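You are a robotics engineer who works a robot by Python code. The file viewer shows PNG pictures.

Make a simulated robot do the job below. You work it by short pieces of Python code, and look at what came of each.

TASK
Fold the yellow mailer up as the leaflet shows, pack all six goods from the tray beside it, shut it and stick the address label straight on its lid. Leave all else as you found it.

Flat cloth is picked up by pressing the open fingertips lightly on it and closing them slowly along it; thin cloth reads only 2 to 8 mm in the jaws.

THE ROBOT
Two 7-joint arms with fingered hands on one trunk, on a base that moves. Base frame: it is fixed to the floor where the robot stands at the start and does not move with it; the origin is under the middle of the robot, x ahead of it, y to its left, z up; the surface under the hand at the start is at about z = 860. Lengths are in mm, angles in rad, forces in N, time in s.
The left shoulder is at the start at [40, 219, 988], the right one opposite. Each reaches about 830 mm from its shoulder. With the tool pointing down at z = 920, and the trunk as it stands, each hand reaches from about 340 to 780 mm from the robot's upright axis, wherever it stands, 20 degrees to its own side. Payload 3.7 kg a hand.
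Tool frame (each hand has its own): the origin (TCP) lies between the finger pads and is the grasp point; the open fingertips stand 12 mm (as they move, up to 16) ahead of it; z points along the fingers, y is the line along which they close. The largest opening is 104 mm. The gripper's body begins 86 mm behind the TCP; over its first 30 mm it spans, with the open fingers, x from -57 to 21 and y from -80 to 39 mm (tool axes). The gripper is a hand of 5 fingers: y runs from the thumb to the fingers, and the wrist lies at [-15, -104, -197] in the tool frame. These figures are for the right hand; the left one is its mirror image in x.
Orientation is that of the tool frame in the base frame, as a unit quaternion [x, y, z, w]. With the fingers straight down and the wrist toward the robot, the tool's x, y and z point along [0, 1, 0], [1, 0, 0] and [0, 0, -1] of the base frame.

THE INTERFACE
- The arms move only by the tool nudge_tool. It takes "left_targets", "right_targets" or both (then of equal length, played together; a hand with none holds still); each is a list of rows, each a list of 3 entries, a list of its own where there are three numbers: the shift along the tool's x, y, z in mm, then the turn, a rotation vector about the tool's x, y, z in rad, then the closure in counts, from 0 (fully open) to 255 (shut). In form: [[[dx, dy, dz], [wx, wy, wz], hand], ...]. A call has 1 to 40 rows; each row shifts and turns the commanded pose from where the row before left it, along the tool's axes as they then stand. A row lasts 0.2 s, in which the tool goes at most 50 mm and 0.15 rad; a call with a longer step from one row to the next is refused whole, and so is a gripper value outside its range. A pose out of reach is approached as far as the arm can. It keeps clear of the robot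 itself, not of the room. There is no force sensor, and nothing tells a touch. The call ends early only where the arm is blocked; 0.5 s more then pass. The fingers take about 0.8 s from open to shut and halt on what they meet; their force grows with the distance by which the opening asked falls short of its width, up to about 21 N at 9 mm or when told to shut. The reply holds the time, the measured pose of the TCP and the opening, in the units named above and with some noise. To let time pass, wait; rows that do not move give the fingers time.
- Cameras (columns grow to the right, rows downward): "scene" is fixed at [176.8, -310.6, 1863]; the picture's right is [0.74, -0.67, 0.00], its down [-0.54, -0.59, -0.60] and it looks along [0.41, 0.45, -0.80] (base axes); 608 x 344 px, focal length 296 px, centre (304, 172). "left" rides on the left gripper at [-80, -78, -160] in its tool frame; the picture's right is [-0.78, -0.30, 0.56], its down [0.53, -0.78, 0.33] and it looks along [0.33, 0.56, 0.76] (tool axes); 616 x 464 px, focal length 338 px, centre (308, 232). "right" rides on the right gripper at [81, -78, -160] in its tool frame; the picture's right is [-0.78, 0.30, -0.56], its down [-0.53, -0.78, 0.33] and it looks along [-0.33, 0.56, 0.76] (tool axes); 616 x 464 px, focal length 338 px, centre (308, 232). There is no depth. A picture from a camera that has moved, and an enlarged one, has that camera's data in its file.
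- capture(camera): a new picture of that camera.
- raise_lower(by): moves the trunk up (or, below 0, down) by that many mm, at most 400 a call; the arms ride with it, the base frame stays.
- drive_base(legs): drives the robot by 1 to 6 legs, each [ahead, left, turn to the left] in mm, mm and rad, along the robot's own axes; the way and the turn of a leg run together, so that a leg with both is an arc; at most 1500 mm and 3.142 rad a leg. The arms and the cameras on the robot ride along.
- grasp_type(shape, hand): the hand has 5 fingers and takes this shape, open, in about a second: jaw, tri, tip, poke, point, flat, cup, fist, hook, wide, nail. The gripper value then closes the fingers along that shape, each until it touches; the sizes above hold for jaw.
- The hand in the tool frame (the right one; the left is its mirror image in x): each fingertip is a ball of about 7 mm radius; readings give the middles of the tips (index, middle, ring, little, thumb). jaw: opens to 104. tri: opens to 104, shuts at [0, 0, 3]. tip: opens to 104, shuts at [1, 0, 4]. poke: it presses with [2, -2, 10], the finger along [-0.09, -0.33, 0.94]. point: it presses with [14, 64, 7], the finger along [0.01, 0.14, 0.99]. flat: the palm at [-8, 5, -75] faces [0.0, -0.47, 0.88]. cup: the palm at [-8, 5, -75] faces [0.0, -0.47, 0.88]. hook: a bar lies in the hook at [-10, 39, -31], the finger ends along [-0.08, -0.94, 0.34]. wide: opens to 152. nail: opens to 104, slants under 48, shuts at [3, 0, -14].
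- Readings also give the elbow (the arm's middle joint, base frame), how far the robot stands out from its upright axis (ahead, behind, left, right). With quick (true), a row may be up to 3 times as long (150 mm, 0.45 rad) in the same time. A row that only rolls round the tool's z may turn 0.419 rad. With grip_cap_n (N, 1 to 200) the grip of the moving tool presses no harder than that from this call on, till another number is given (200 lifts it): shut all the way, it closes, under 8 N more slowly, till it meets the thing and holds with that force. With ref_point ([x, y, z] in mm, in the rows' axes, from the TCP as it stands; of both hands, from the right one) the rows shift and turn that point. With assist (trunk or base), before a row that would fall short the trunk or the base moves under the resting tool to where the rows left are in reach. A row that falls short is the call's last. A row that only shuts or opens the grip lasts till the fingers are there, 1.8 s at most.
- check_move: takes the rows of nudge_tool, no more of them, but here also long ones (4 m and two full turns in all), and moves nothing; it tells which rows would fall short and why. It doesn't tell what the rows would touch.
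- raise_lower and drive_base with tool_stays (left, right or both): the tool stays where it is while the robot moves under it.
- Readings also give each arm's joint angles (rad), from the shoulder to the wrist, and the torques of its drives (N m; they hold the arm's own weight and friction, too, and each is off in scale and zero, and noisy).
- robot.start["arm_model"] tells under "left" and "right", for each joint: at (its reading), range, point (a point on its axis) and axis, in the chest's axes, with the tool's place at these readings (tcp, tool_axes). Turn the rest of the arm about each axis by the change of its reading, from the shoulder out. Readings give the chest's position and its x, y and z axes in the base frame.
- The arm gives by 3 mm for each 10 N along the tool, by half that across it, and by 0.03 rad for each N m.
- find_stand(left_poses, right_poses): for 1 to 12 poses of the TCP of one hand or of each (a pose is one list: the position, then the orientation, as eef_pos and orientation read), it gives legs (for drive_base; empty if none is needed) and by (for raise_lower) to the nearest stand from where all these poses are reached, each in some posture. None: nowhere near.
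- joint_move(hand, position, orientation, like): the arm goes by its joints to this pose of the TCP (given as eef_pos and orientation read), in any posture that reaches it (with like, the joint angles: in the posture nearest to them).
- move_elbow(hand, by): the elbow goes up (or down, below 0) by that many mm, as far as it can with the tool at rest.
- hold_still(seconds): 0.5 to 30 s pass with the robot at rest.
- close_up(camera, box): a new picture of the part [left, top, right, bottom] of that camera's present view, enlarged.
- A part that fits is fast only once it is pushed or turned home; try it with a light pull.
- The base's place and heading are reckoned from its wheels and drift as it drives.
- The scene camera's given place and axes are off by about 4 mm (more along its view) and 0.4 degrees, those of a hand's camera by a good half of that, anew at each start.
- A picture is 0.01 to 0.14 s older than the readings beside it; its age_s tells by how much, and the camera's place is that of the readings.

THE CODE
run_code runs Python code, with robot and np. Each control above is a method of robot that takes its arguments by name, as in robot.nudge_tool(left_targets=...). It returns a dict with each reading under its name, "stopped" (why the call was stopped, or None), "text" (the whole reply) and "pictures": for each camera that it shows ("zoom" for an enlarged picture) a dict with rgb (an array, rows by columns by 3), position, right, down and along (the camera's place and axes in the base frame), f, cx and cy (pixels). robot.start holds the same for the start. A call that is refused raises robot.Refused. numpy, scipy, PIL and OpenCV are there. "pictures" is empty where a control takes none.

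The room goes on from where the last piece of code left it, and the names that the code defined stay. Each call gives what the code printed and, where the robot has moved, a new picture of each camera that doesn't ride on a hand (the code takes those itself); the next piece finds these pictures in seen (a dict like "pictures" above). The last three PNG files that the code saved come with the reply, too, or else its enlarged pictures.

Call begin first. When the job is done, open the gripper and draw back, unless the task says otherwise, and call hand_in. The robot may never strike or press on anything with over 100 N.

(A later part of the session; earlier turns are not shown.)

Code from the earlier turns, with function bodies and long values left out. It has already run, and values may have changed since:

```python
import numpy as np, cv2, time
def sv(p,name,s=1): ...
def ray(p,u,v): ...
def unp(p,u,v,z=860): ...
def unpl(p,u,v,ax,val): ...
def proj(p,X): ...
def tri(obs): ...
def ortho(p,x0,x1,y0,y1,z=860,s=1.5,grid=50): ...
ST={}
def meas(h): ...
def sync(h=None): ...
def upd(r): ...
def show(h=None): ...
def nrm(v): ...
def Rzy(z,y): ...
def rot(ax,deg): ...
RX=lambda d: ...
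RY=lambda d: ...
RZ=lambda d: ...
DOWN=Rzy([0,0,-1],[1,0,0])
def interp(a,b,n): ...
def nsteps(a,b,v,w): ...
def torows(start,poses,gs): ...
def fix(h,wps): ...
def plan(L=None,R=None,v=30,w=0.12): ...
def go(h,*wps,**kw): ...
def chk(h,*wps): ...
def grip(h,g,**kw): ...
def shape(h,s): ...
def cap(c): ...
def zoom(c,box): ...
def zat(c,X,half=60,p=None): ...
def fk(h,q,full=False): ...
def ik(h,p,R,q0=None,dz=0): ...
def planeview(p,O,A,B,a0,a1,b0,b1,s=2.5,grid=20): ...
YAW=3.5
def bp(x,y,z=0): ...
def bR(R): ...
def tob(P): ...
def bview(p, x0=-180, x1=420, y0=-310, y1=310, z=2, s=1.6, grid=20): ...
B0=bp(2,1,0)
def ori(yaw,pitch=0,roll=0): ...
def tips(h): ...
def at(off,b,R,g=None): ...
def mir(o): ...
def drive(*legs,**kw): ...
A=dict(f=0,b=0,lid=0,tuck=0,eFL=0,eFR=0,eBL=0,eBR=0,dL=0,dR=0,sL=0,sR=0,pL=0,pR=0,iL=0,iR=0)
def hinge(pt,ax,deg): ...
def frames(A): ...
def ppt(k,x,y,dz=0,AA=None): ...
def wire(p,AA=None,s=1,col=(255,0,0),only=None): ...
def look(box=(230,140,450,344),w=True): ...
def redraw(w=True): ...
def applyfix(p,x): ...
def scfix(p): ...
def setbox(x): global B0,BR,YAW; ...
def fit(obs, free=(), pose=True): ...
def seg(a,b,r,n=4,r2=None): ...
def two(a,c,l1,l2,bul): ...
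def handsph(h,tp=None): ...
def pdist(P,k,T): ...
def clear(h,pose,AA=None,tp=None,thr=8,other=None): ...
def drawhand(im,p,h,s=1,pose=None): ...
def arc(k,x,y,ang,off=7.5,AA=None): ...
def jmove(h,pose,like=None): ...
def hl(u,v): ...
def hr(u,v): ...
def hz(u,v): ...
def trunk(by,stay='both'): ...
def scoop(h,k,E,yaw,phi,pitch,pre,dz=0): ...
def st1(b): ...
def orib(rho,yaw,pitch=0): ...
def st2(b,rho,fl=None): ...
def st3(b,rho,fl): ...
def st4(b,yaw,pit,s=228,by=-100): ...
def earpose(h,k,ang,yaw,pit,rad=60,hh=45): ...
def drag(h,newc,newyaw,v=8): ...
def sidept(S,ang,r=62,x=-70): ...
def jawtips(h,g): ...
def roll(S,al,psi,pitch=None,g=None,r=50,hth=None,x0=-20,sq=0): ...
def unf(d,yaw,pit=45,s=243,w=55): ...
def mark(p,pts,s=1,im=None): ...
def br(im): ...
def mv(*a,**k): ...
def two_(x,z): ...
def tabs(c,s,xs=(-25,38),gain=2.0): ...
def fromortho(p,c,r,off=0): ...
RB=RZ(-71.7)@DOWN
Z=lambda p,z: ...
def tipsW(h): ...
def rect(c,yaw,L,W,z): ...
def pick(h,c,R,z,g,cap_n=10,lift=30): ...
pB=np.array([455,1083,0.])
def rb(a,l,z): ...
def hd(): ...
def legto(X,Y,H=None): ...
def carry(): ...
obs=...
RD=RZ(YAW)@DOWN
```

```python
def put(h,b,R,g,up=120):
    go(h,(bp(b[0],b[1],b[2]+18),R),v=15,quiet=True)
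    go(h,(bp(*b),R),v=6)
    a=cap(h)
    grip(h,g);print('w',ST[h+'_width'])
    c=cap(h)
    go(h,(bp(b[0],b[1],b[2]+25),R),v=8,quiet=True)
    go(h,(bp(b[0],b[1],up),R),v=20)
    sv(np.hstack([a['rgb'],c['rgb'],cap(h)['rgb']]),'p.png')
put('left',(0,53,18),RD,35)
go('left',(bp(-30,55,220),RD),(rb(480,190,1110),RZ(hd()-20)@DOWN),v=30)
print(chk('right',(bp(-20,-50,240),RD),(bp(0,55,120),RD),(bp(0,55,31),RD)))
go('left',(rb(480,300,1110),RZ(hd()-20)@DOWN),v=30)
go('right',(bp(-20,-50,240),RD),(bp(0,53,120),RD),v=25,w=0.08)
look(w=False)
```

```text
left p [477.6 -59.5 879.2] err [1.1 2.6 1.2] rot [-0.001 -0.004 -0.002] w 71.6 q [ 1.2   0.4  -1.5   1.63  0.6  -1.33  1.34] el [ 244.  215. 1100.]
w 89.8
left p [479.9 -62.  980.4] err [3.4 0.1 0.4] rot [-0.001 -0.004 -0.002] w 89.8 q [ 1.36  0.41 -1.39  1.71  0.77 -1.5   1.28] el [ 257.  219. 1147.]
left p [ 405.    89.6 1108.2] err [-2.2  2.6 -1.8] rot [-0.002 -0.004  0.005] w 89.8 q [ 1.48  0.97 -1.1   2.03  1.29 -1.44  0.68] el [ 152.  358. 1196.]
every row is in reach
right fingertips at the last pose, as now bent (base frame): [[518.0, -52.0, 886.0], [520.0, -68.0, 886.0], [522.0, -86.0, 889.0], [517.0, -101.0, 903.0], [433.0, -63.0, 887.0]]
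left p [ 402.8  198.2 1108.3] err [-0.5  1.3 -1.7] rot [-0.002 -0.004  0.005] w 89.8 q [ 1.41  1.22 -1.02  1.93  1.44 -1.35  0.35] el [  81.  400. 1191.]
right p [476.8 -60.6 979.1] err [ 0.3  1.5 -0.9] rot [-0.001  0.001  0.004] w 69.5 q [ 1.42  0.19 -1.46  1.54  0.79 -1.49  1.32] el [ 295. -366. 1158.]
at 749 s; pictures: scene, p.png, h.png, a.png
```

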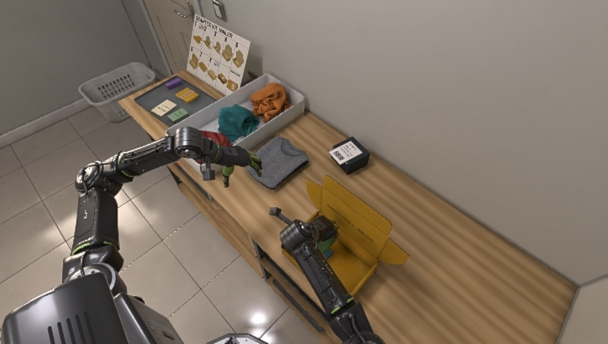

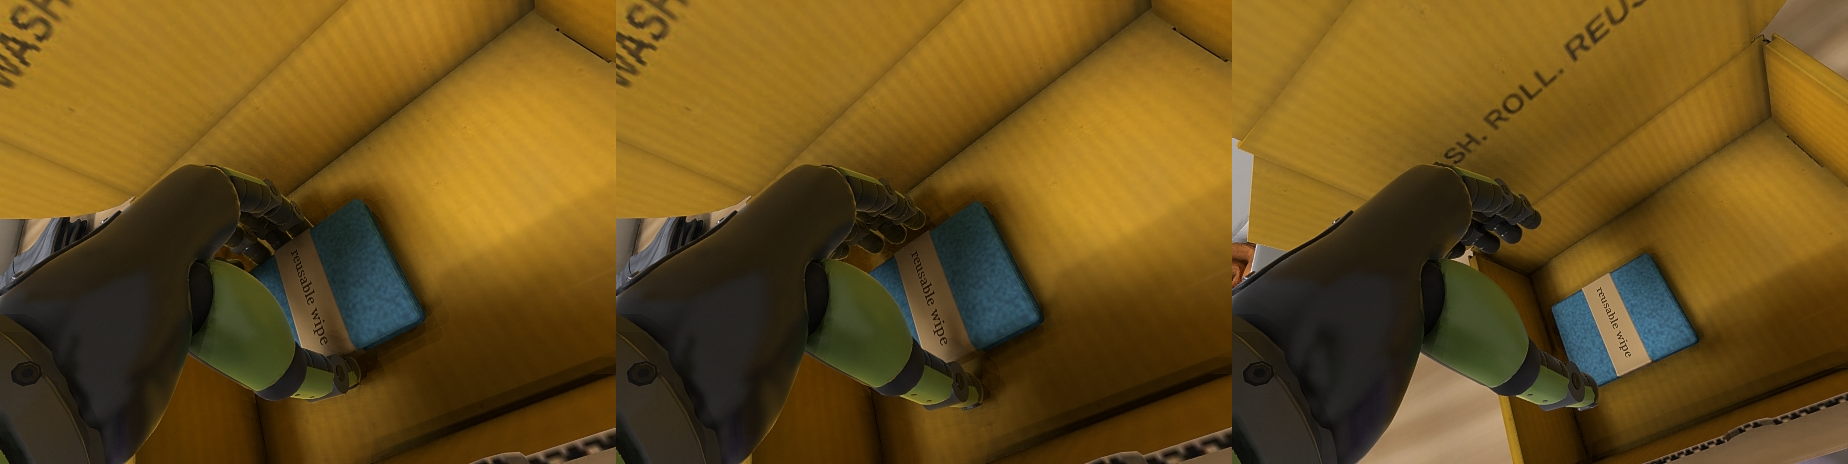

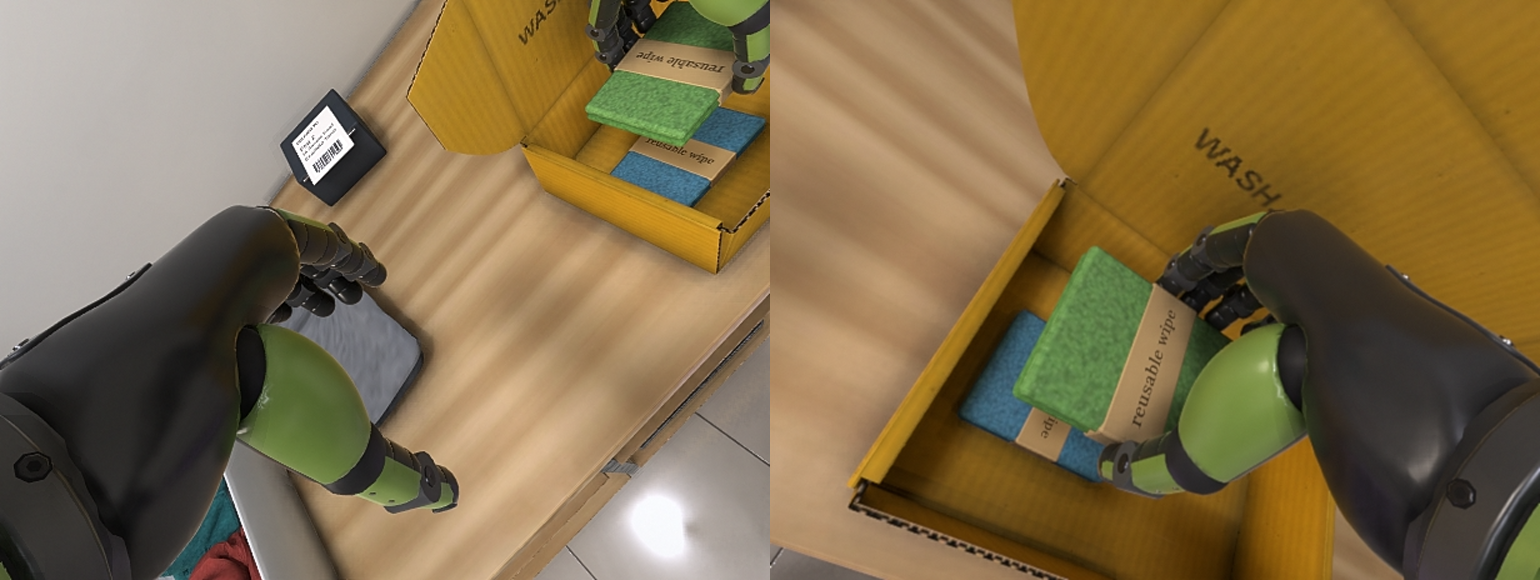

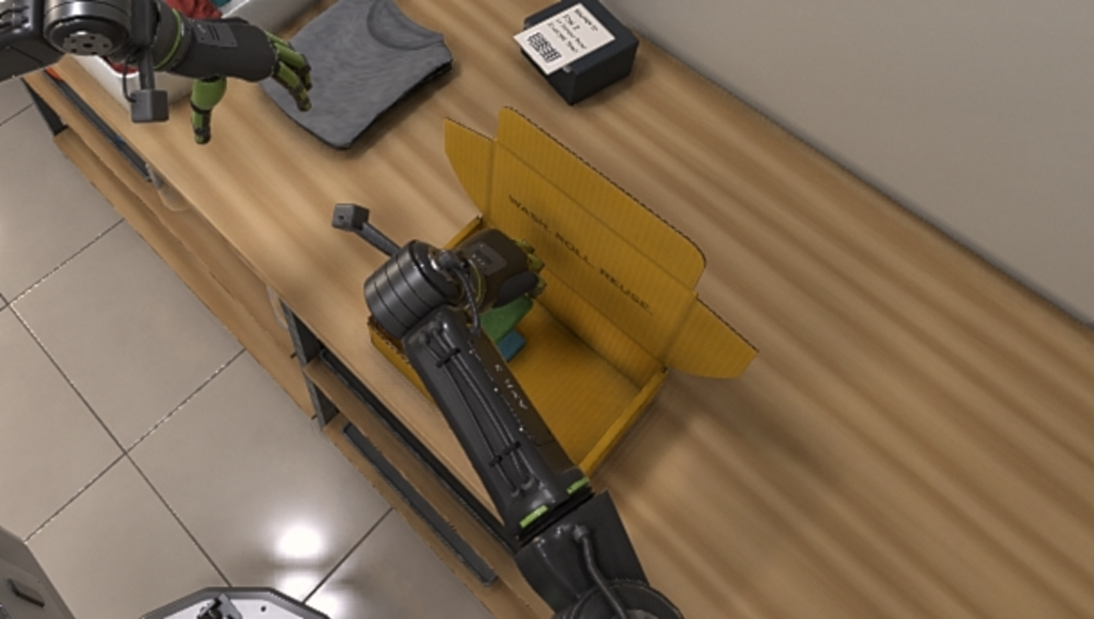

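```python
put('right',(0,53,32.5),RD,35)
go('right',(bp(-30,0,220),RD),v=30,quiet=True)
carry()
look(w=False)
```

```text
right p [478.9 -61.2 892.1] err [ 2.4  0.9 -0.4] rot [0.    0.    0.004] w 69.5 q [ 1.27  0.18 -1.55  1.47  0.64 -1.35  1.37] el [ 283. -362. 1113.]
w 89.6
right p [476.9 -60.5 979.7] err [ 0.4  1.6 -0.3] rot [0.    0.    0.004] w 89.1 q [ 1.4   0.18 -1.45  1.54  0.77 -1.49  1.32] el [ 292. -366. 1153.]
left p [ 408.5   88.5 1110.6] err [1.3 1.5 0.6] rot [-0.002 -0.004  0.005] w 89.8 q [ 1.48  0.96 -1.1   2.02  1.28 -1.44  0.67] el [ 156.  356. 1197.]
right p [ 420.9 -291.8 1111.2] err [0.4 1.  1.2] rot [-0.003 -0.005 -0.003] w 89.1 q [ 1.5   0.96 -1.11  2.02  1.28 -1.44  0.67] el [ 187. -580. 1199.]
at 759 s; pictures: scene, p.png, h.png, a.png
```

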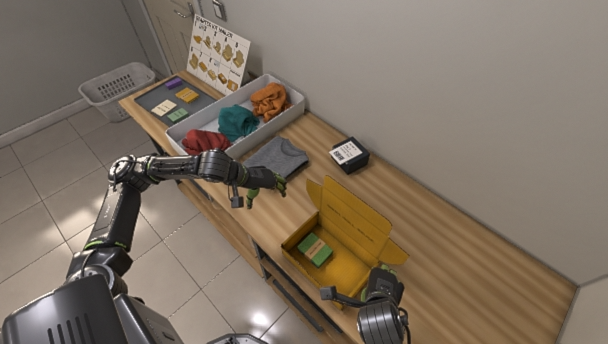

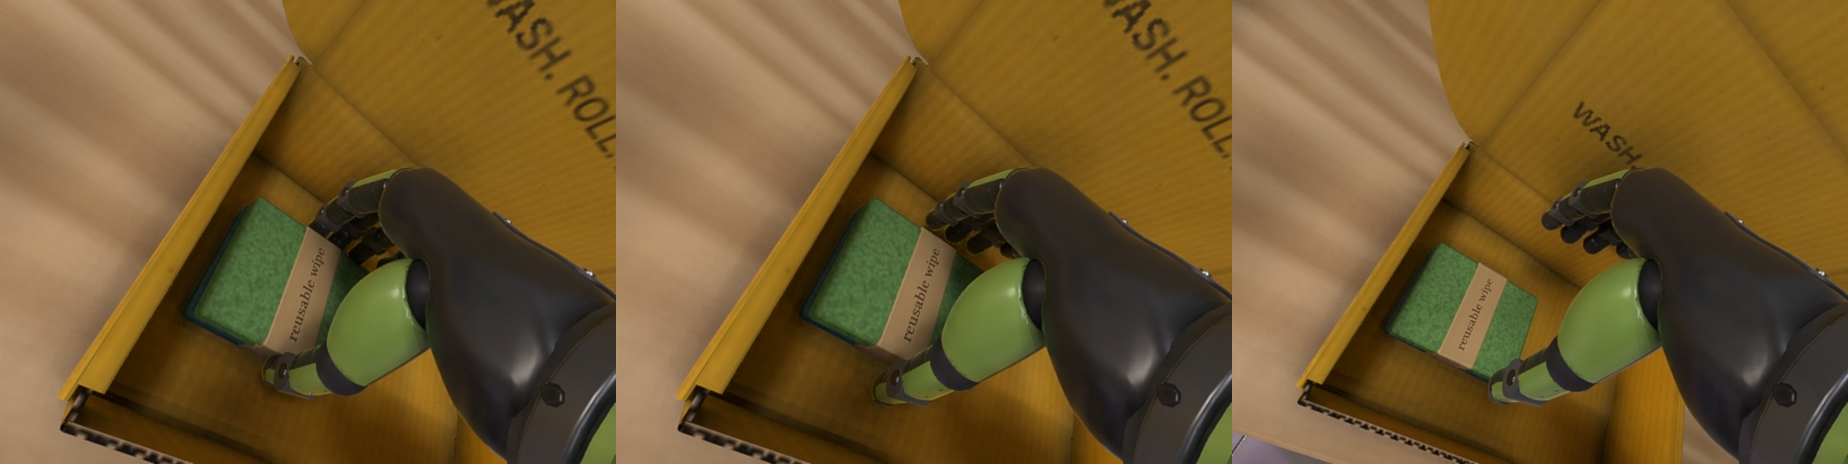

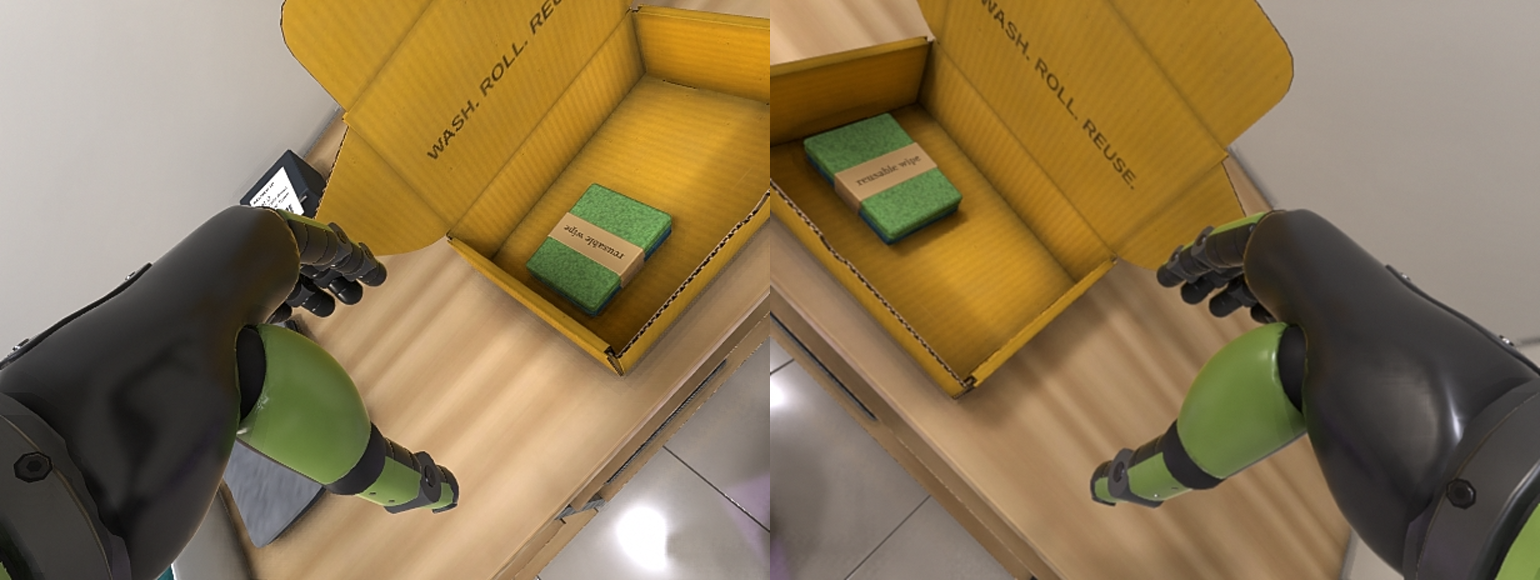

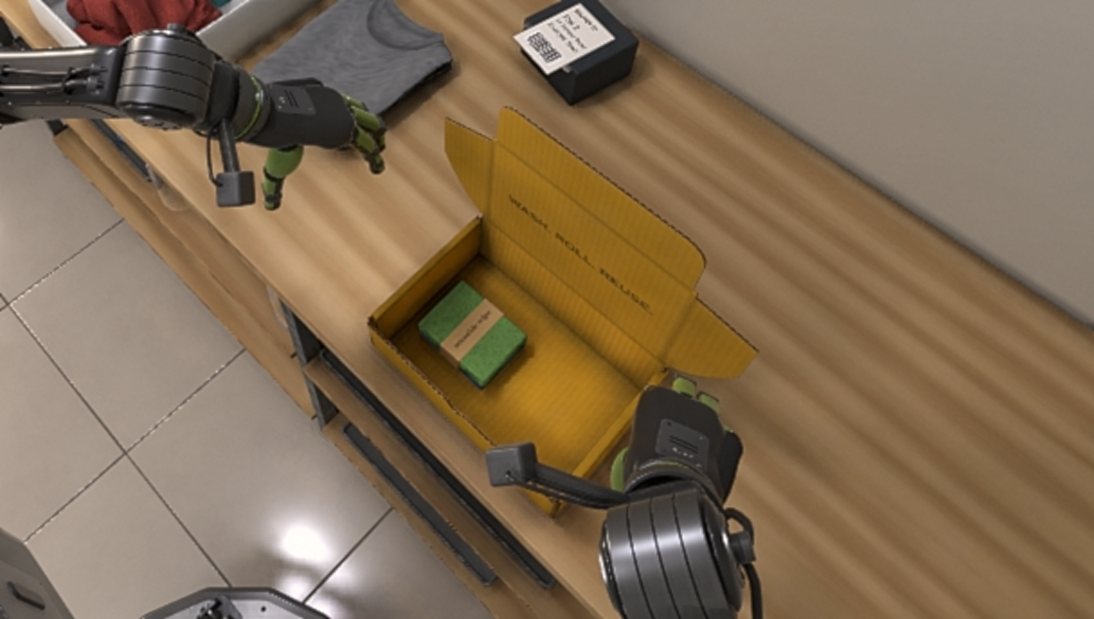

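```python
drive(legto(-95,975))
pl=cap('left');pr=cap('right')
sv(ortho(pl,340,700,760,1200,z=876,s=2),'a.png');sv(ortho(pr,340,700,760,1200,z=876,s=2),'b.png')
```

```text
base [-107.7, 961.9, 0.053]
at 765 s; pictures: scene, a.png, b.png
```

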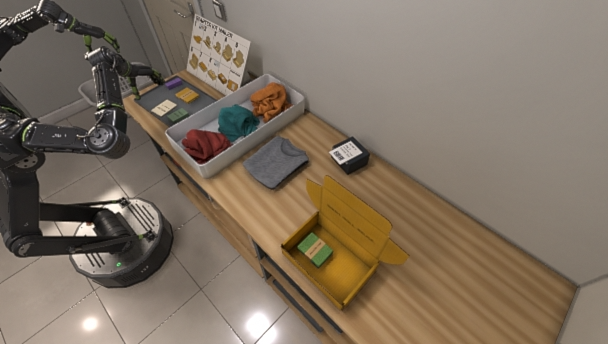

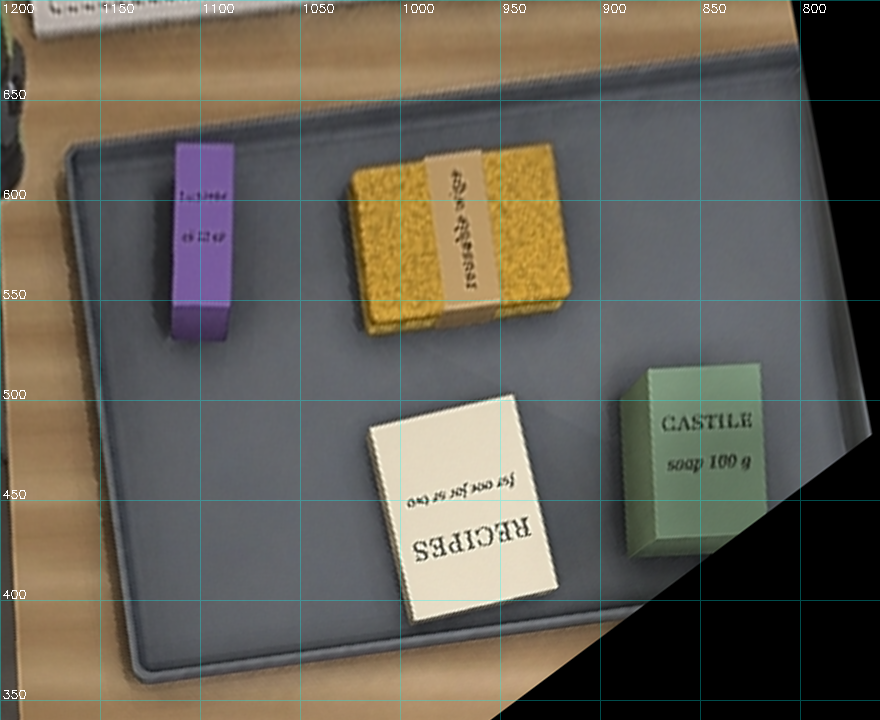

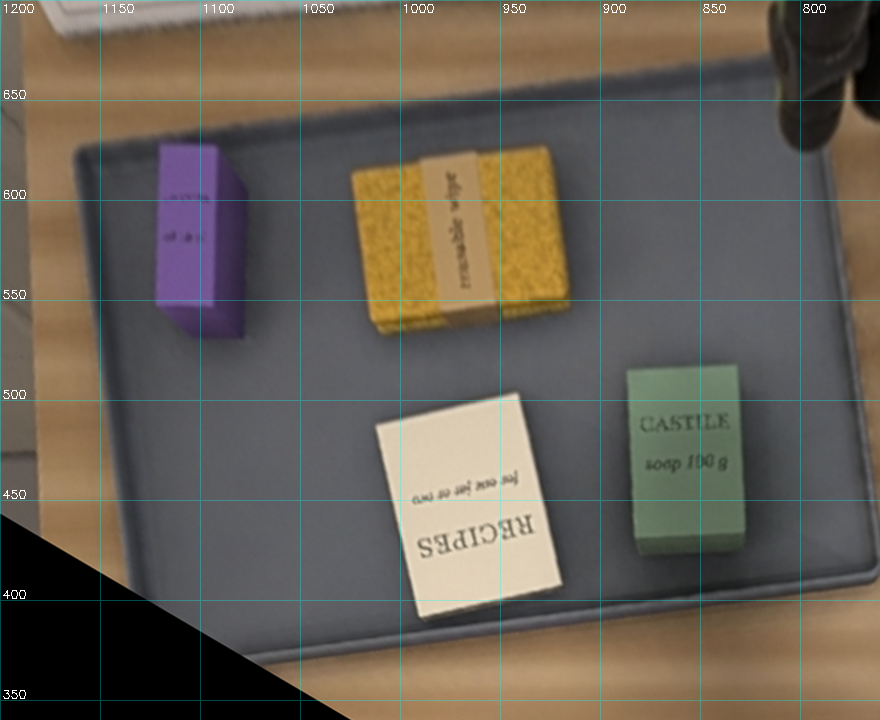

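```python
pY=np.array([583,971,0.]);RYl=RZ(7.5)@DOWN
go('left',(rb(480,320,1110),RZ(hd()-20)@DOWN),v=30,quiet=True)
print(chk('right',(Z(pY,1070),RYl),(Z(pY,876),RYl)))
go('right',(Z(pY,1070),RYl,38),(Z(pY,945),RYl,38),v=30)
p1=cap('right')
sv(mark(p1,rect(pY,7.5,76,100,876),1.6),'a.png')
```

```text
every row is in reach
right fingertips at the last pose, as now bent (base frame): [[635.0, 985.0, 871.0], [637.0, 968.0, 871.0], [639.0, 951.0, 875.0], [641.0, 936.0, 891.0], [532.0, 965.0, 872.0]]
right p [584.  972.3 945.8] err [1.  1.3 0.8] rot [-0.001 -0.002  0.004] w 89.1 q [ 1.35  0.09 -1.32  0.83  0.84 -1.08  0.73] el [ 256.  753. 1145.]
at 770 s; pictures: scene, a.png
```

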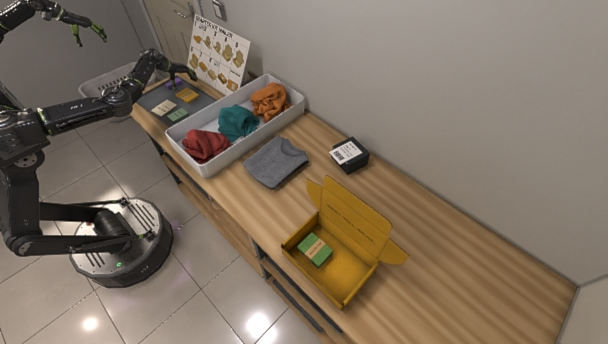

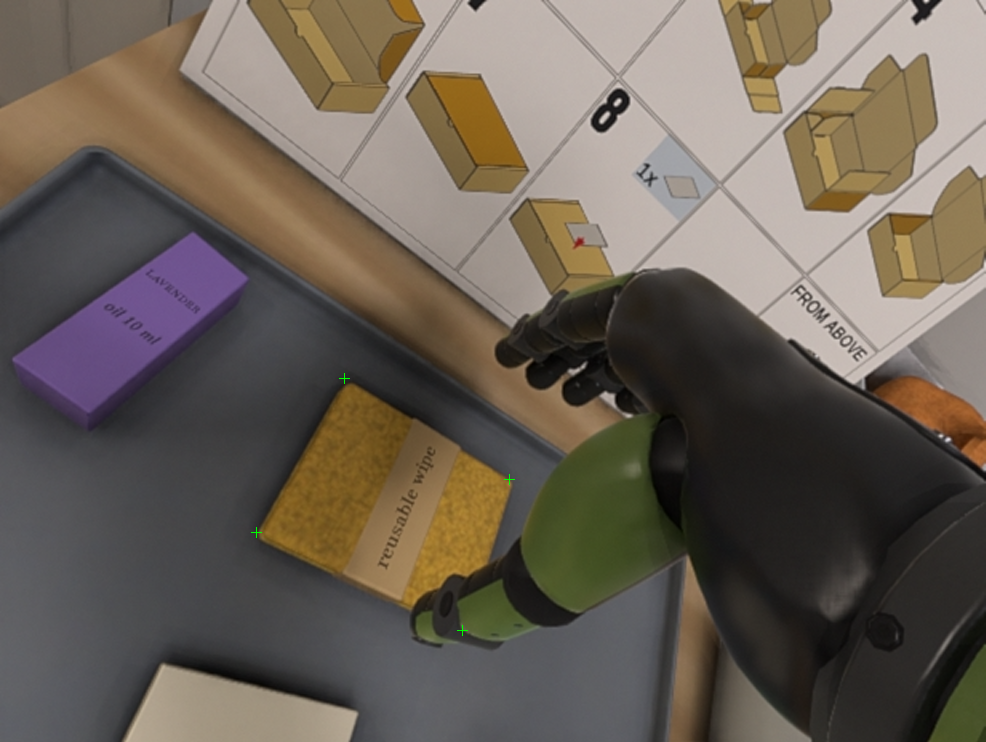

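```python
pick('right',pY,RYl,876,38)
assert 66<ST['right_width']<76
go('right',(Z(pY,1090),RYl),v=25,quiet=True)
go('right',(rb(470,-380,1130),RZ(hd()+0)@DOWN),v=28)
pS=np.array([468,856,0.]);RS=RZ(-88)@DOWN
print(chk('left',(Z(pS,1070)+[0,100,0],RS),(Z(pS,1000),RS),(Z(pS,880),RS)))
for z in (1070,1000,880): print(clear('left',(Z(pS,z),RS)))
```

```text
right p [583.6 972.1 876.2] err [0.5 1.2 0.2] rot [ 0.002 -0.004  0.004] w 88.9 q [ 1.26  0.04 -1.37  0.71  0.81 -0.93  0.74] el [ 250.  766. 1115.]
w 73.0 [[628.9, 985.8, 872.9], [629.6, 967.7, 872.9], [632.2, 952.8, 876.4], [625.0, 936.6, 888.3], [539.7, 967.9, 873.2]]
right p [584.9 970.8 905. ] err [ 1.8 -0.1 -1. ] rot [0.    0.    0.001] w 70.2 q [ 1.3   0.07 -1.35  0.77  0.82 -0.99  0.74] el [ 250.  760. 1130.]
right p [ 382.5  610.  1130.2] err [0.7 2.8 0.2] rot [-0.004 -0.002 -0.001] w 70.9 q [ 1.46  1.33 -1.03  1.9   1.35 -1.44  0.53] el [  53.  446. 1204.]
every row is in reach
left fingertips at the last pose, as now bent (base frame): [[464.0, 806.0, 877.0], [481.0, 806.0, 877.0], [498.0, 807.0, 881.0], [513.0, 807.0, 898.0], [467.0, 911.0, 878.0]]
at 781 s; pictures: scene, a.png
```

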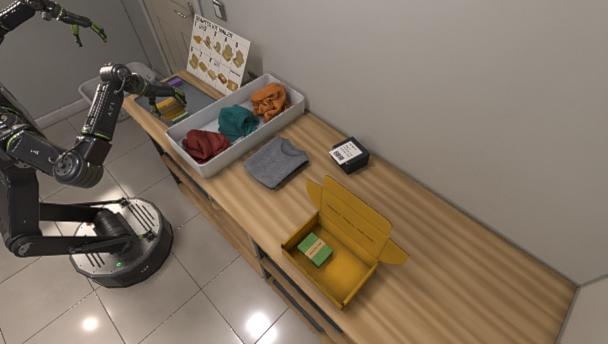

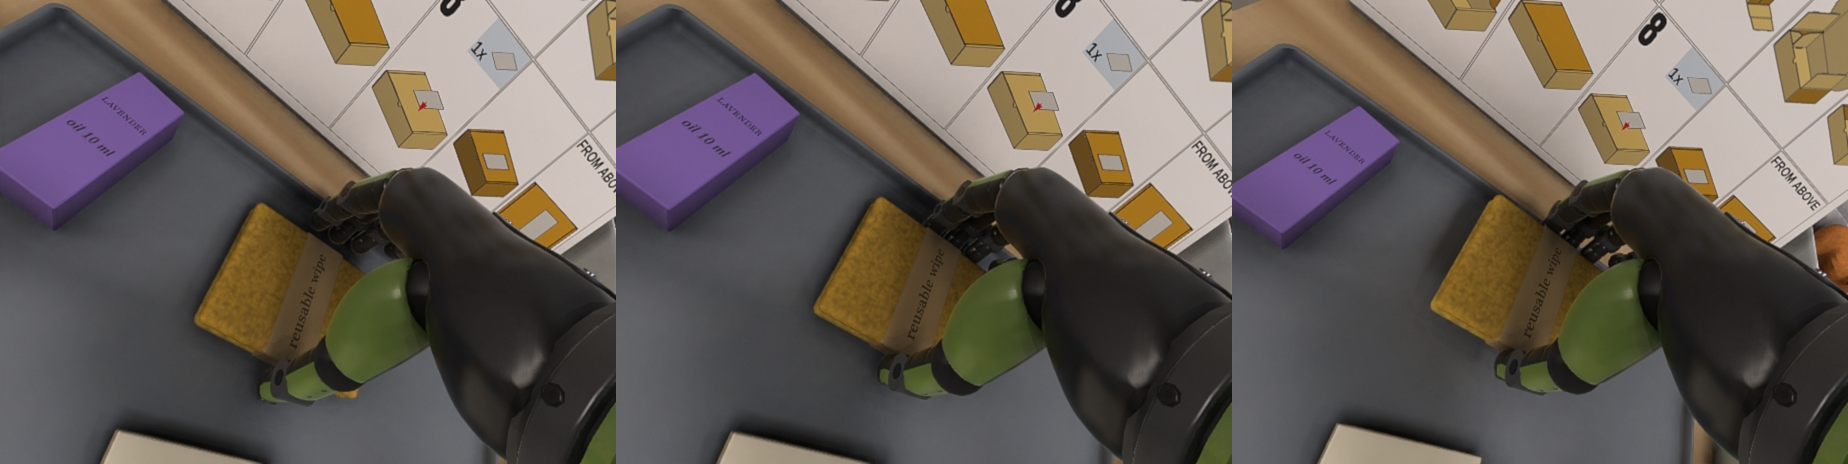

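```python
go('left',(Z(pS,1070)+[0,100,0],RS,75),(Z(pS,1010),RS),(Z(pS,950),RS),v=28)
p1=cap('left')
sv(mark(p1,rect(pS,2,82,54,888),1.6),'a.png')
```

```text
left p [469.1 858.7 951.3] err [1.1 2.7 1.3] rot [-0.004  0.004  0.005] w 74.6 q [ 1.42 -0.18 -1.39  0.53  1.86 -1.16 -1.02] el [ 231. 1127. 1165.]
at 787 s; pictures: scene, a.png
```

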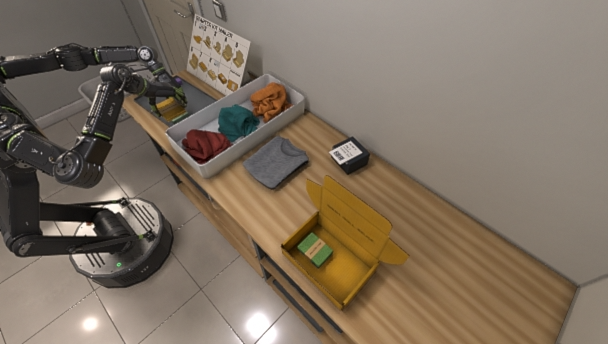

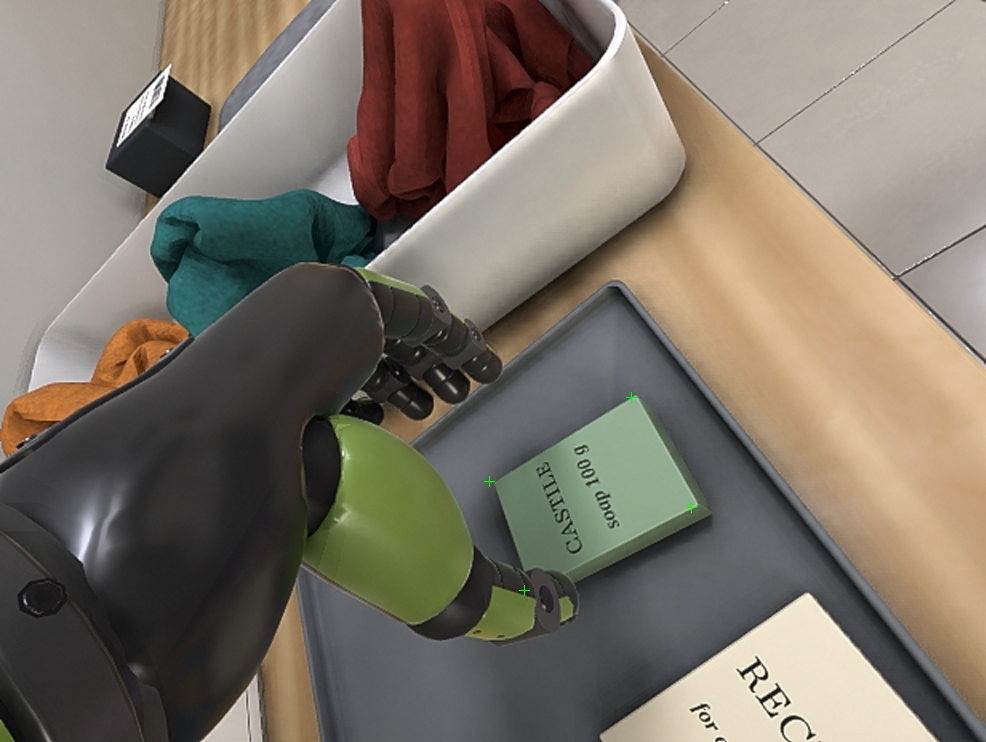

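```python
pS=np.array([465,856,0.])
pick('left',pS,RS,879.5,75,cap_n=14)
assert 46<ST['left_width']<60
go('left',(Z(pS,1000),RS),(Z(pS,1090)+[0,120,0],RS),v=25,quiet=True)
go('left',(rb(480,190,1110),RZ(hd()-20)@DOWN),v=25,w=0.08,quiet=True)
carry()
drive(legto(-60,-115))
show();look()
```

```text
left p [465.1 856.4 879.9] err [0.3 2.2 0.4] rot [-0.004  0.004  0.003] w 74.6 q [ 1.3  -0.27 -1.36  0.3   1.83 -1.1  -1.2 ] el [ 216. 1091. 1132.]
w 47.2 [[460.0, 825.8, 875.8], [477.6, 827.6, 875.6], [492.8, 827.9, 879.8], [509.9, 816.1, 892.1], [463.2, 890.1, 876.4]]
left p [465.1 856.2 909.2] err [ 0.3  2.  -0.3] rot [-0.004  0.004  0.005] w 46.9 q [ 1.34 -0.21 -1.36  0.46  1.8  -1.12 -1.08] el [ 221. 1117. 1141.]
left p [ 361.2 1178.7 1106.9] err [-0.4  1.7 -3.1] rot [ 0.002  0.001 -0.001] w 46.9 q [ 1.87  1.01 -1.59  2.02  1.4  -1.21  0.72] el [  84. 1449. 1260.]
right p [ 383.1  797.  1112.2] err [ 1.4 -0.5  2.2] rot [ 0.001 -0.003 -0.001] w 69.6 q [ 1.5   0.96 -1.11  2.01  1.29 -1.44  0.66] el [ 155.  507. 1197.]
base [-66.1, -115.0, 0.032]
left p [ 407.    88.3 1108.9] err [0. 0. 0.] rot [0. 0. 0.] w 47.4 q [ 1.87  1.01 -1.59  2.02  1.4  -1.21  0.72] el [ 138.  368. 1260.]
right p [ 419.9 -292.2 1112. ] err [0. 0. 0.] rot [0. 0. 0.] w 71.2 q [ 1.5   0.95 -1.11  2.01  1.29 -1.44  0.67] el [ 186. -575. 1199.]
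at 808 s; pictures: scene, h.png, a.png
```

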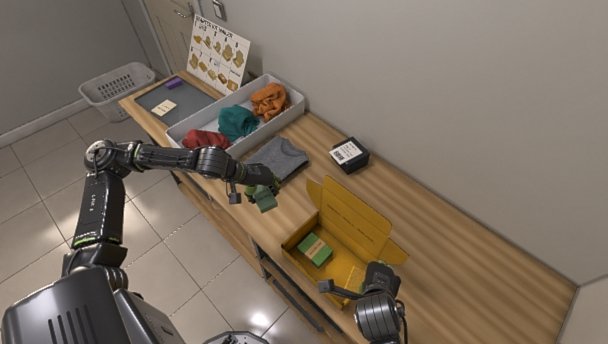

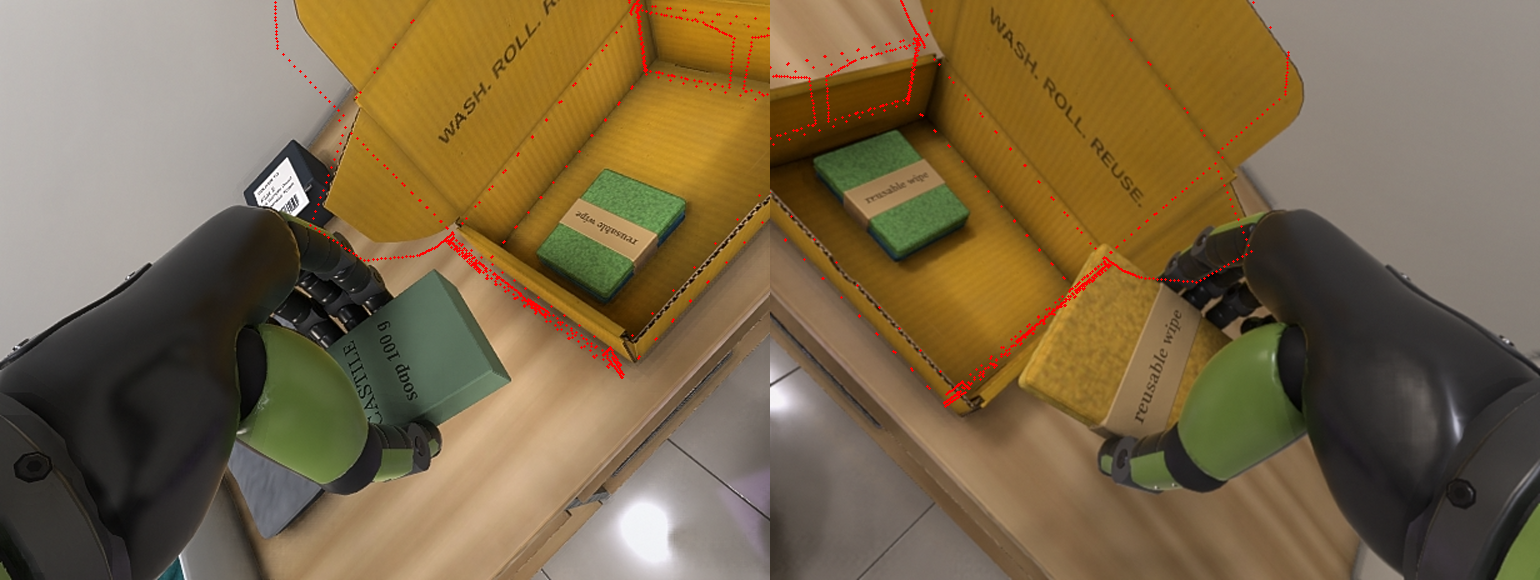

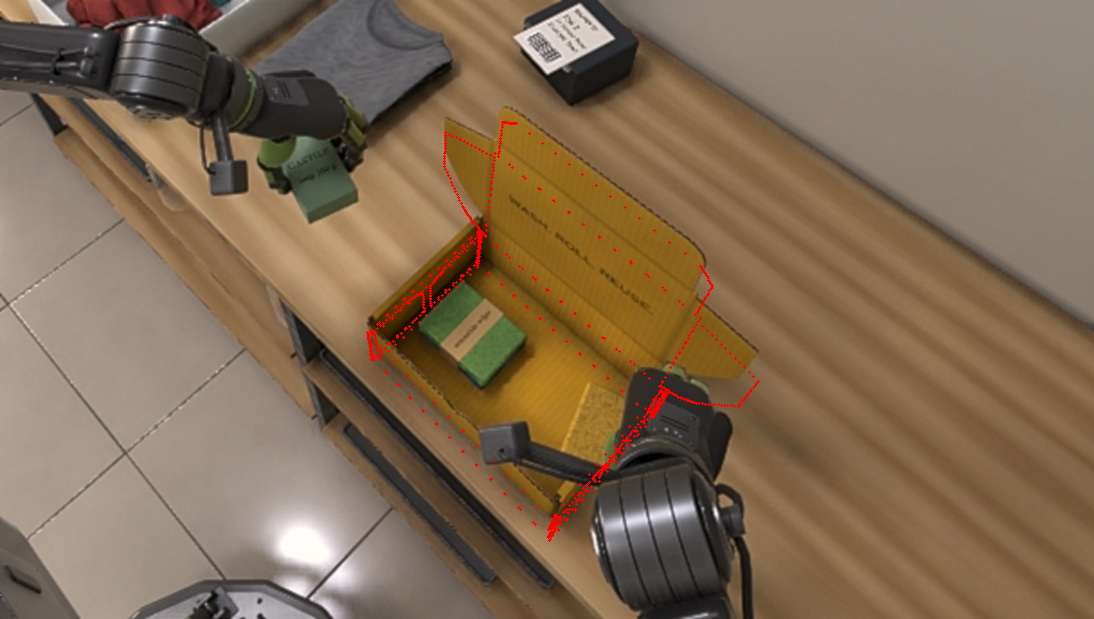

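```python
obs=[hl(634,360)+('sL',-87.5,212.5),hl(657,64)+('base',84,-124),hl(357,100)+('lid',335,123.5),
     hr(966,415)+('sR',-87.5,-212.5),hr(927,115)+('base',84,124),hr(1236,175)+('lid',335,-123.5)]
fit(obs,free=[],pose=True); print(B0,YAW)
RD=RZ(YAW)@DOWN
sb=(-25,-60,20.5)
for z in (20,60,120): print(clear('left',(bp(sb[0],sb[1],z),RD),thr=15,other=(bp(0,900,300),RD)))
go('right',(rb(480,-340,1110),RZ(hd()+20)@DOWN),v=25,quiet=True)
print(chk('left',(bp(-25,-10,230),RD),(bp(-25,-60,120),RD),(bp(*sb),RD)))
go('left',(bp(-25,-10,230),RD),(bp(-25,-60,100),RD),v=25,w=0.08)
look()
```

```text
fit [ 472.9 -129.4] 2.19 {} res [-4.6 -8.8  2.5  2.8  0.3  3.5  2.4 -0.7 -8.4  3.6 -4.   3.9]
[ 472.862 -129.423  860.   ] 2.1853414693687747
base:f16 f:thumb4 table:f19
f:thumb8

every row is in reach
left fingertips at the last pose, as now bent (base frame): [[481.0, -193.0, 876.0], [480.0, -176.0, 876.0], [479.0, -159.0, 880.0], [482.0, -144.0, 892.0], [416.0, -189.0, 877.0]]
left p [ 451.3 -187.8  960.7] err [1.1 2.5 0.7] rot [-0.001 -0.004  0.001] w 46.4 q [ 1.63  0.04 -1.8   1.52  0.97 -1.34  1.63] el [ 284.  105. 1222.]
at 814 s; pictures: scene, h.png, a.png
```

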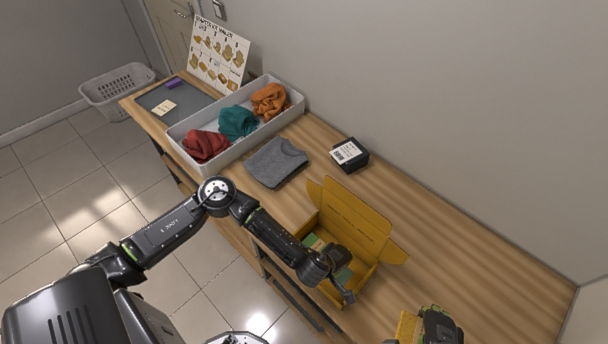

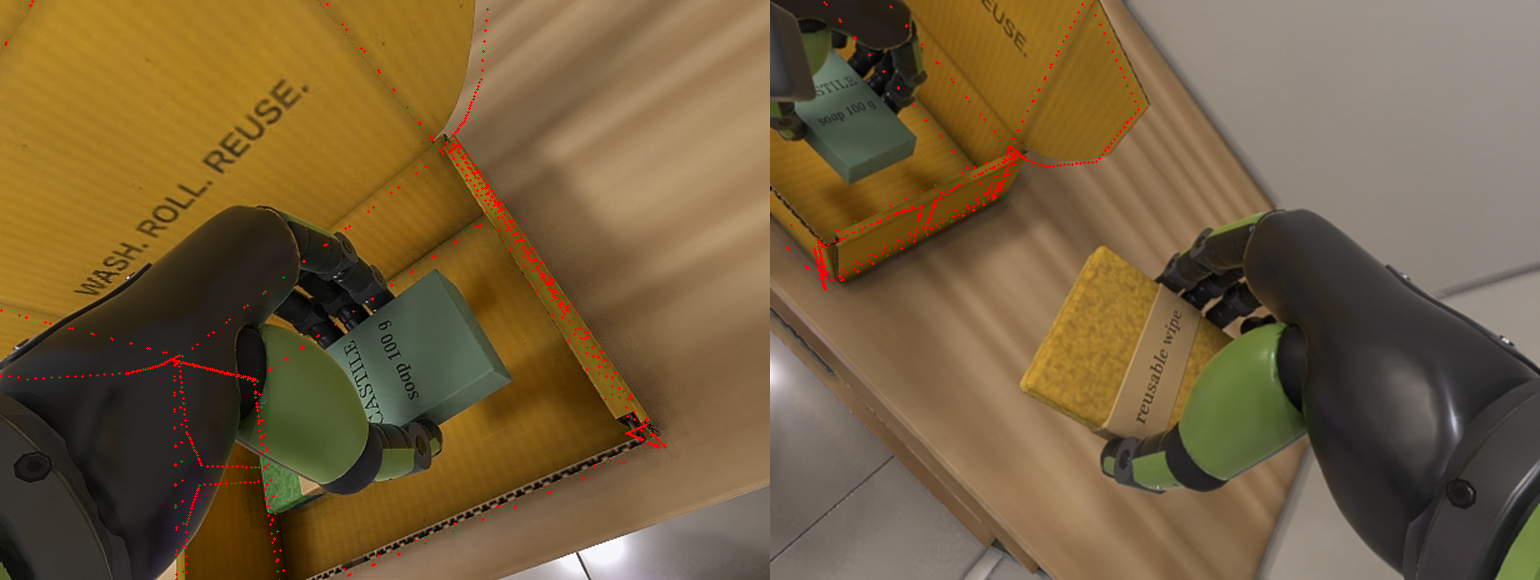

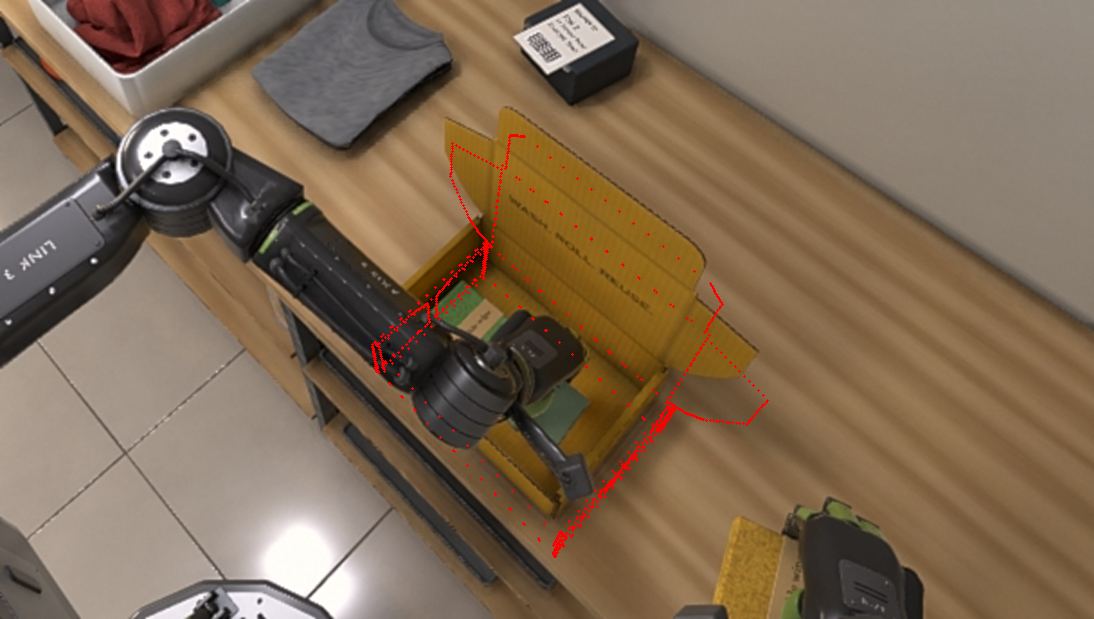

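```python
go('left',(bp(-16,-60,100),RD),v=20,quiet=True)
put('left',(-16,-60,20.5),RD,102)
go('left',(bp(-30,0,220),RD),(rb(480,300,1110),RZ(hd()-20)@DOWN),v=30,quiet=True)
go('right',(bp(-20,-50,240),RD),(bp(0,53,120),RD),v=25,w=0.08)
look(w=False)
```

```text
left p [ 461.4 -189.   880.9] err [2.2 1.  0.4] rot [ 0.    -0.008  0.001] w 46.3 q [ 1.49 -0.   -1.89  1.4   0.84 -1.23  1.67] el [ 282.   94. 1173.]
w 62.4
left p [ 459.4 -186.9  979.7] err [ 0.2  3.1 -0.3] rot [ 0.    -0.006  0.001] w 62.4 q [ 1.66  0.04 -1.77  1.49  1.01 -1.34  1.58] el [ 281.  107. 1229.]
right p [471.8 -75.8 980.5] err [1.  0.7 0.5] rot [-0.003 -0.     0.001] w 70.1 q [ 1.38  0.23 -1.42  1.6   0.76 -1.52  1.32] el [ 290. -378. 1151.]
at 829 s; pictures: scene, p.png, h.png, a.png
```

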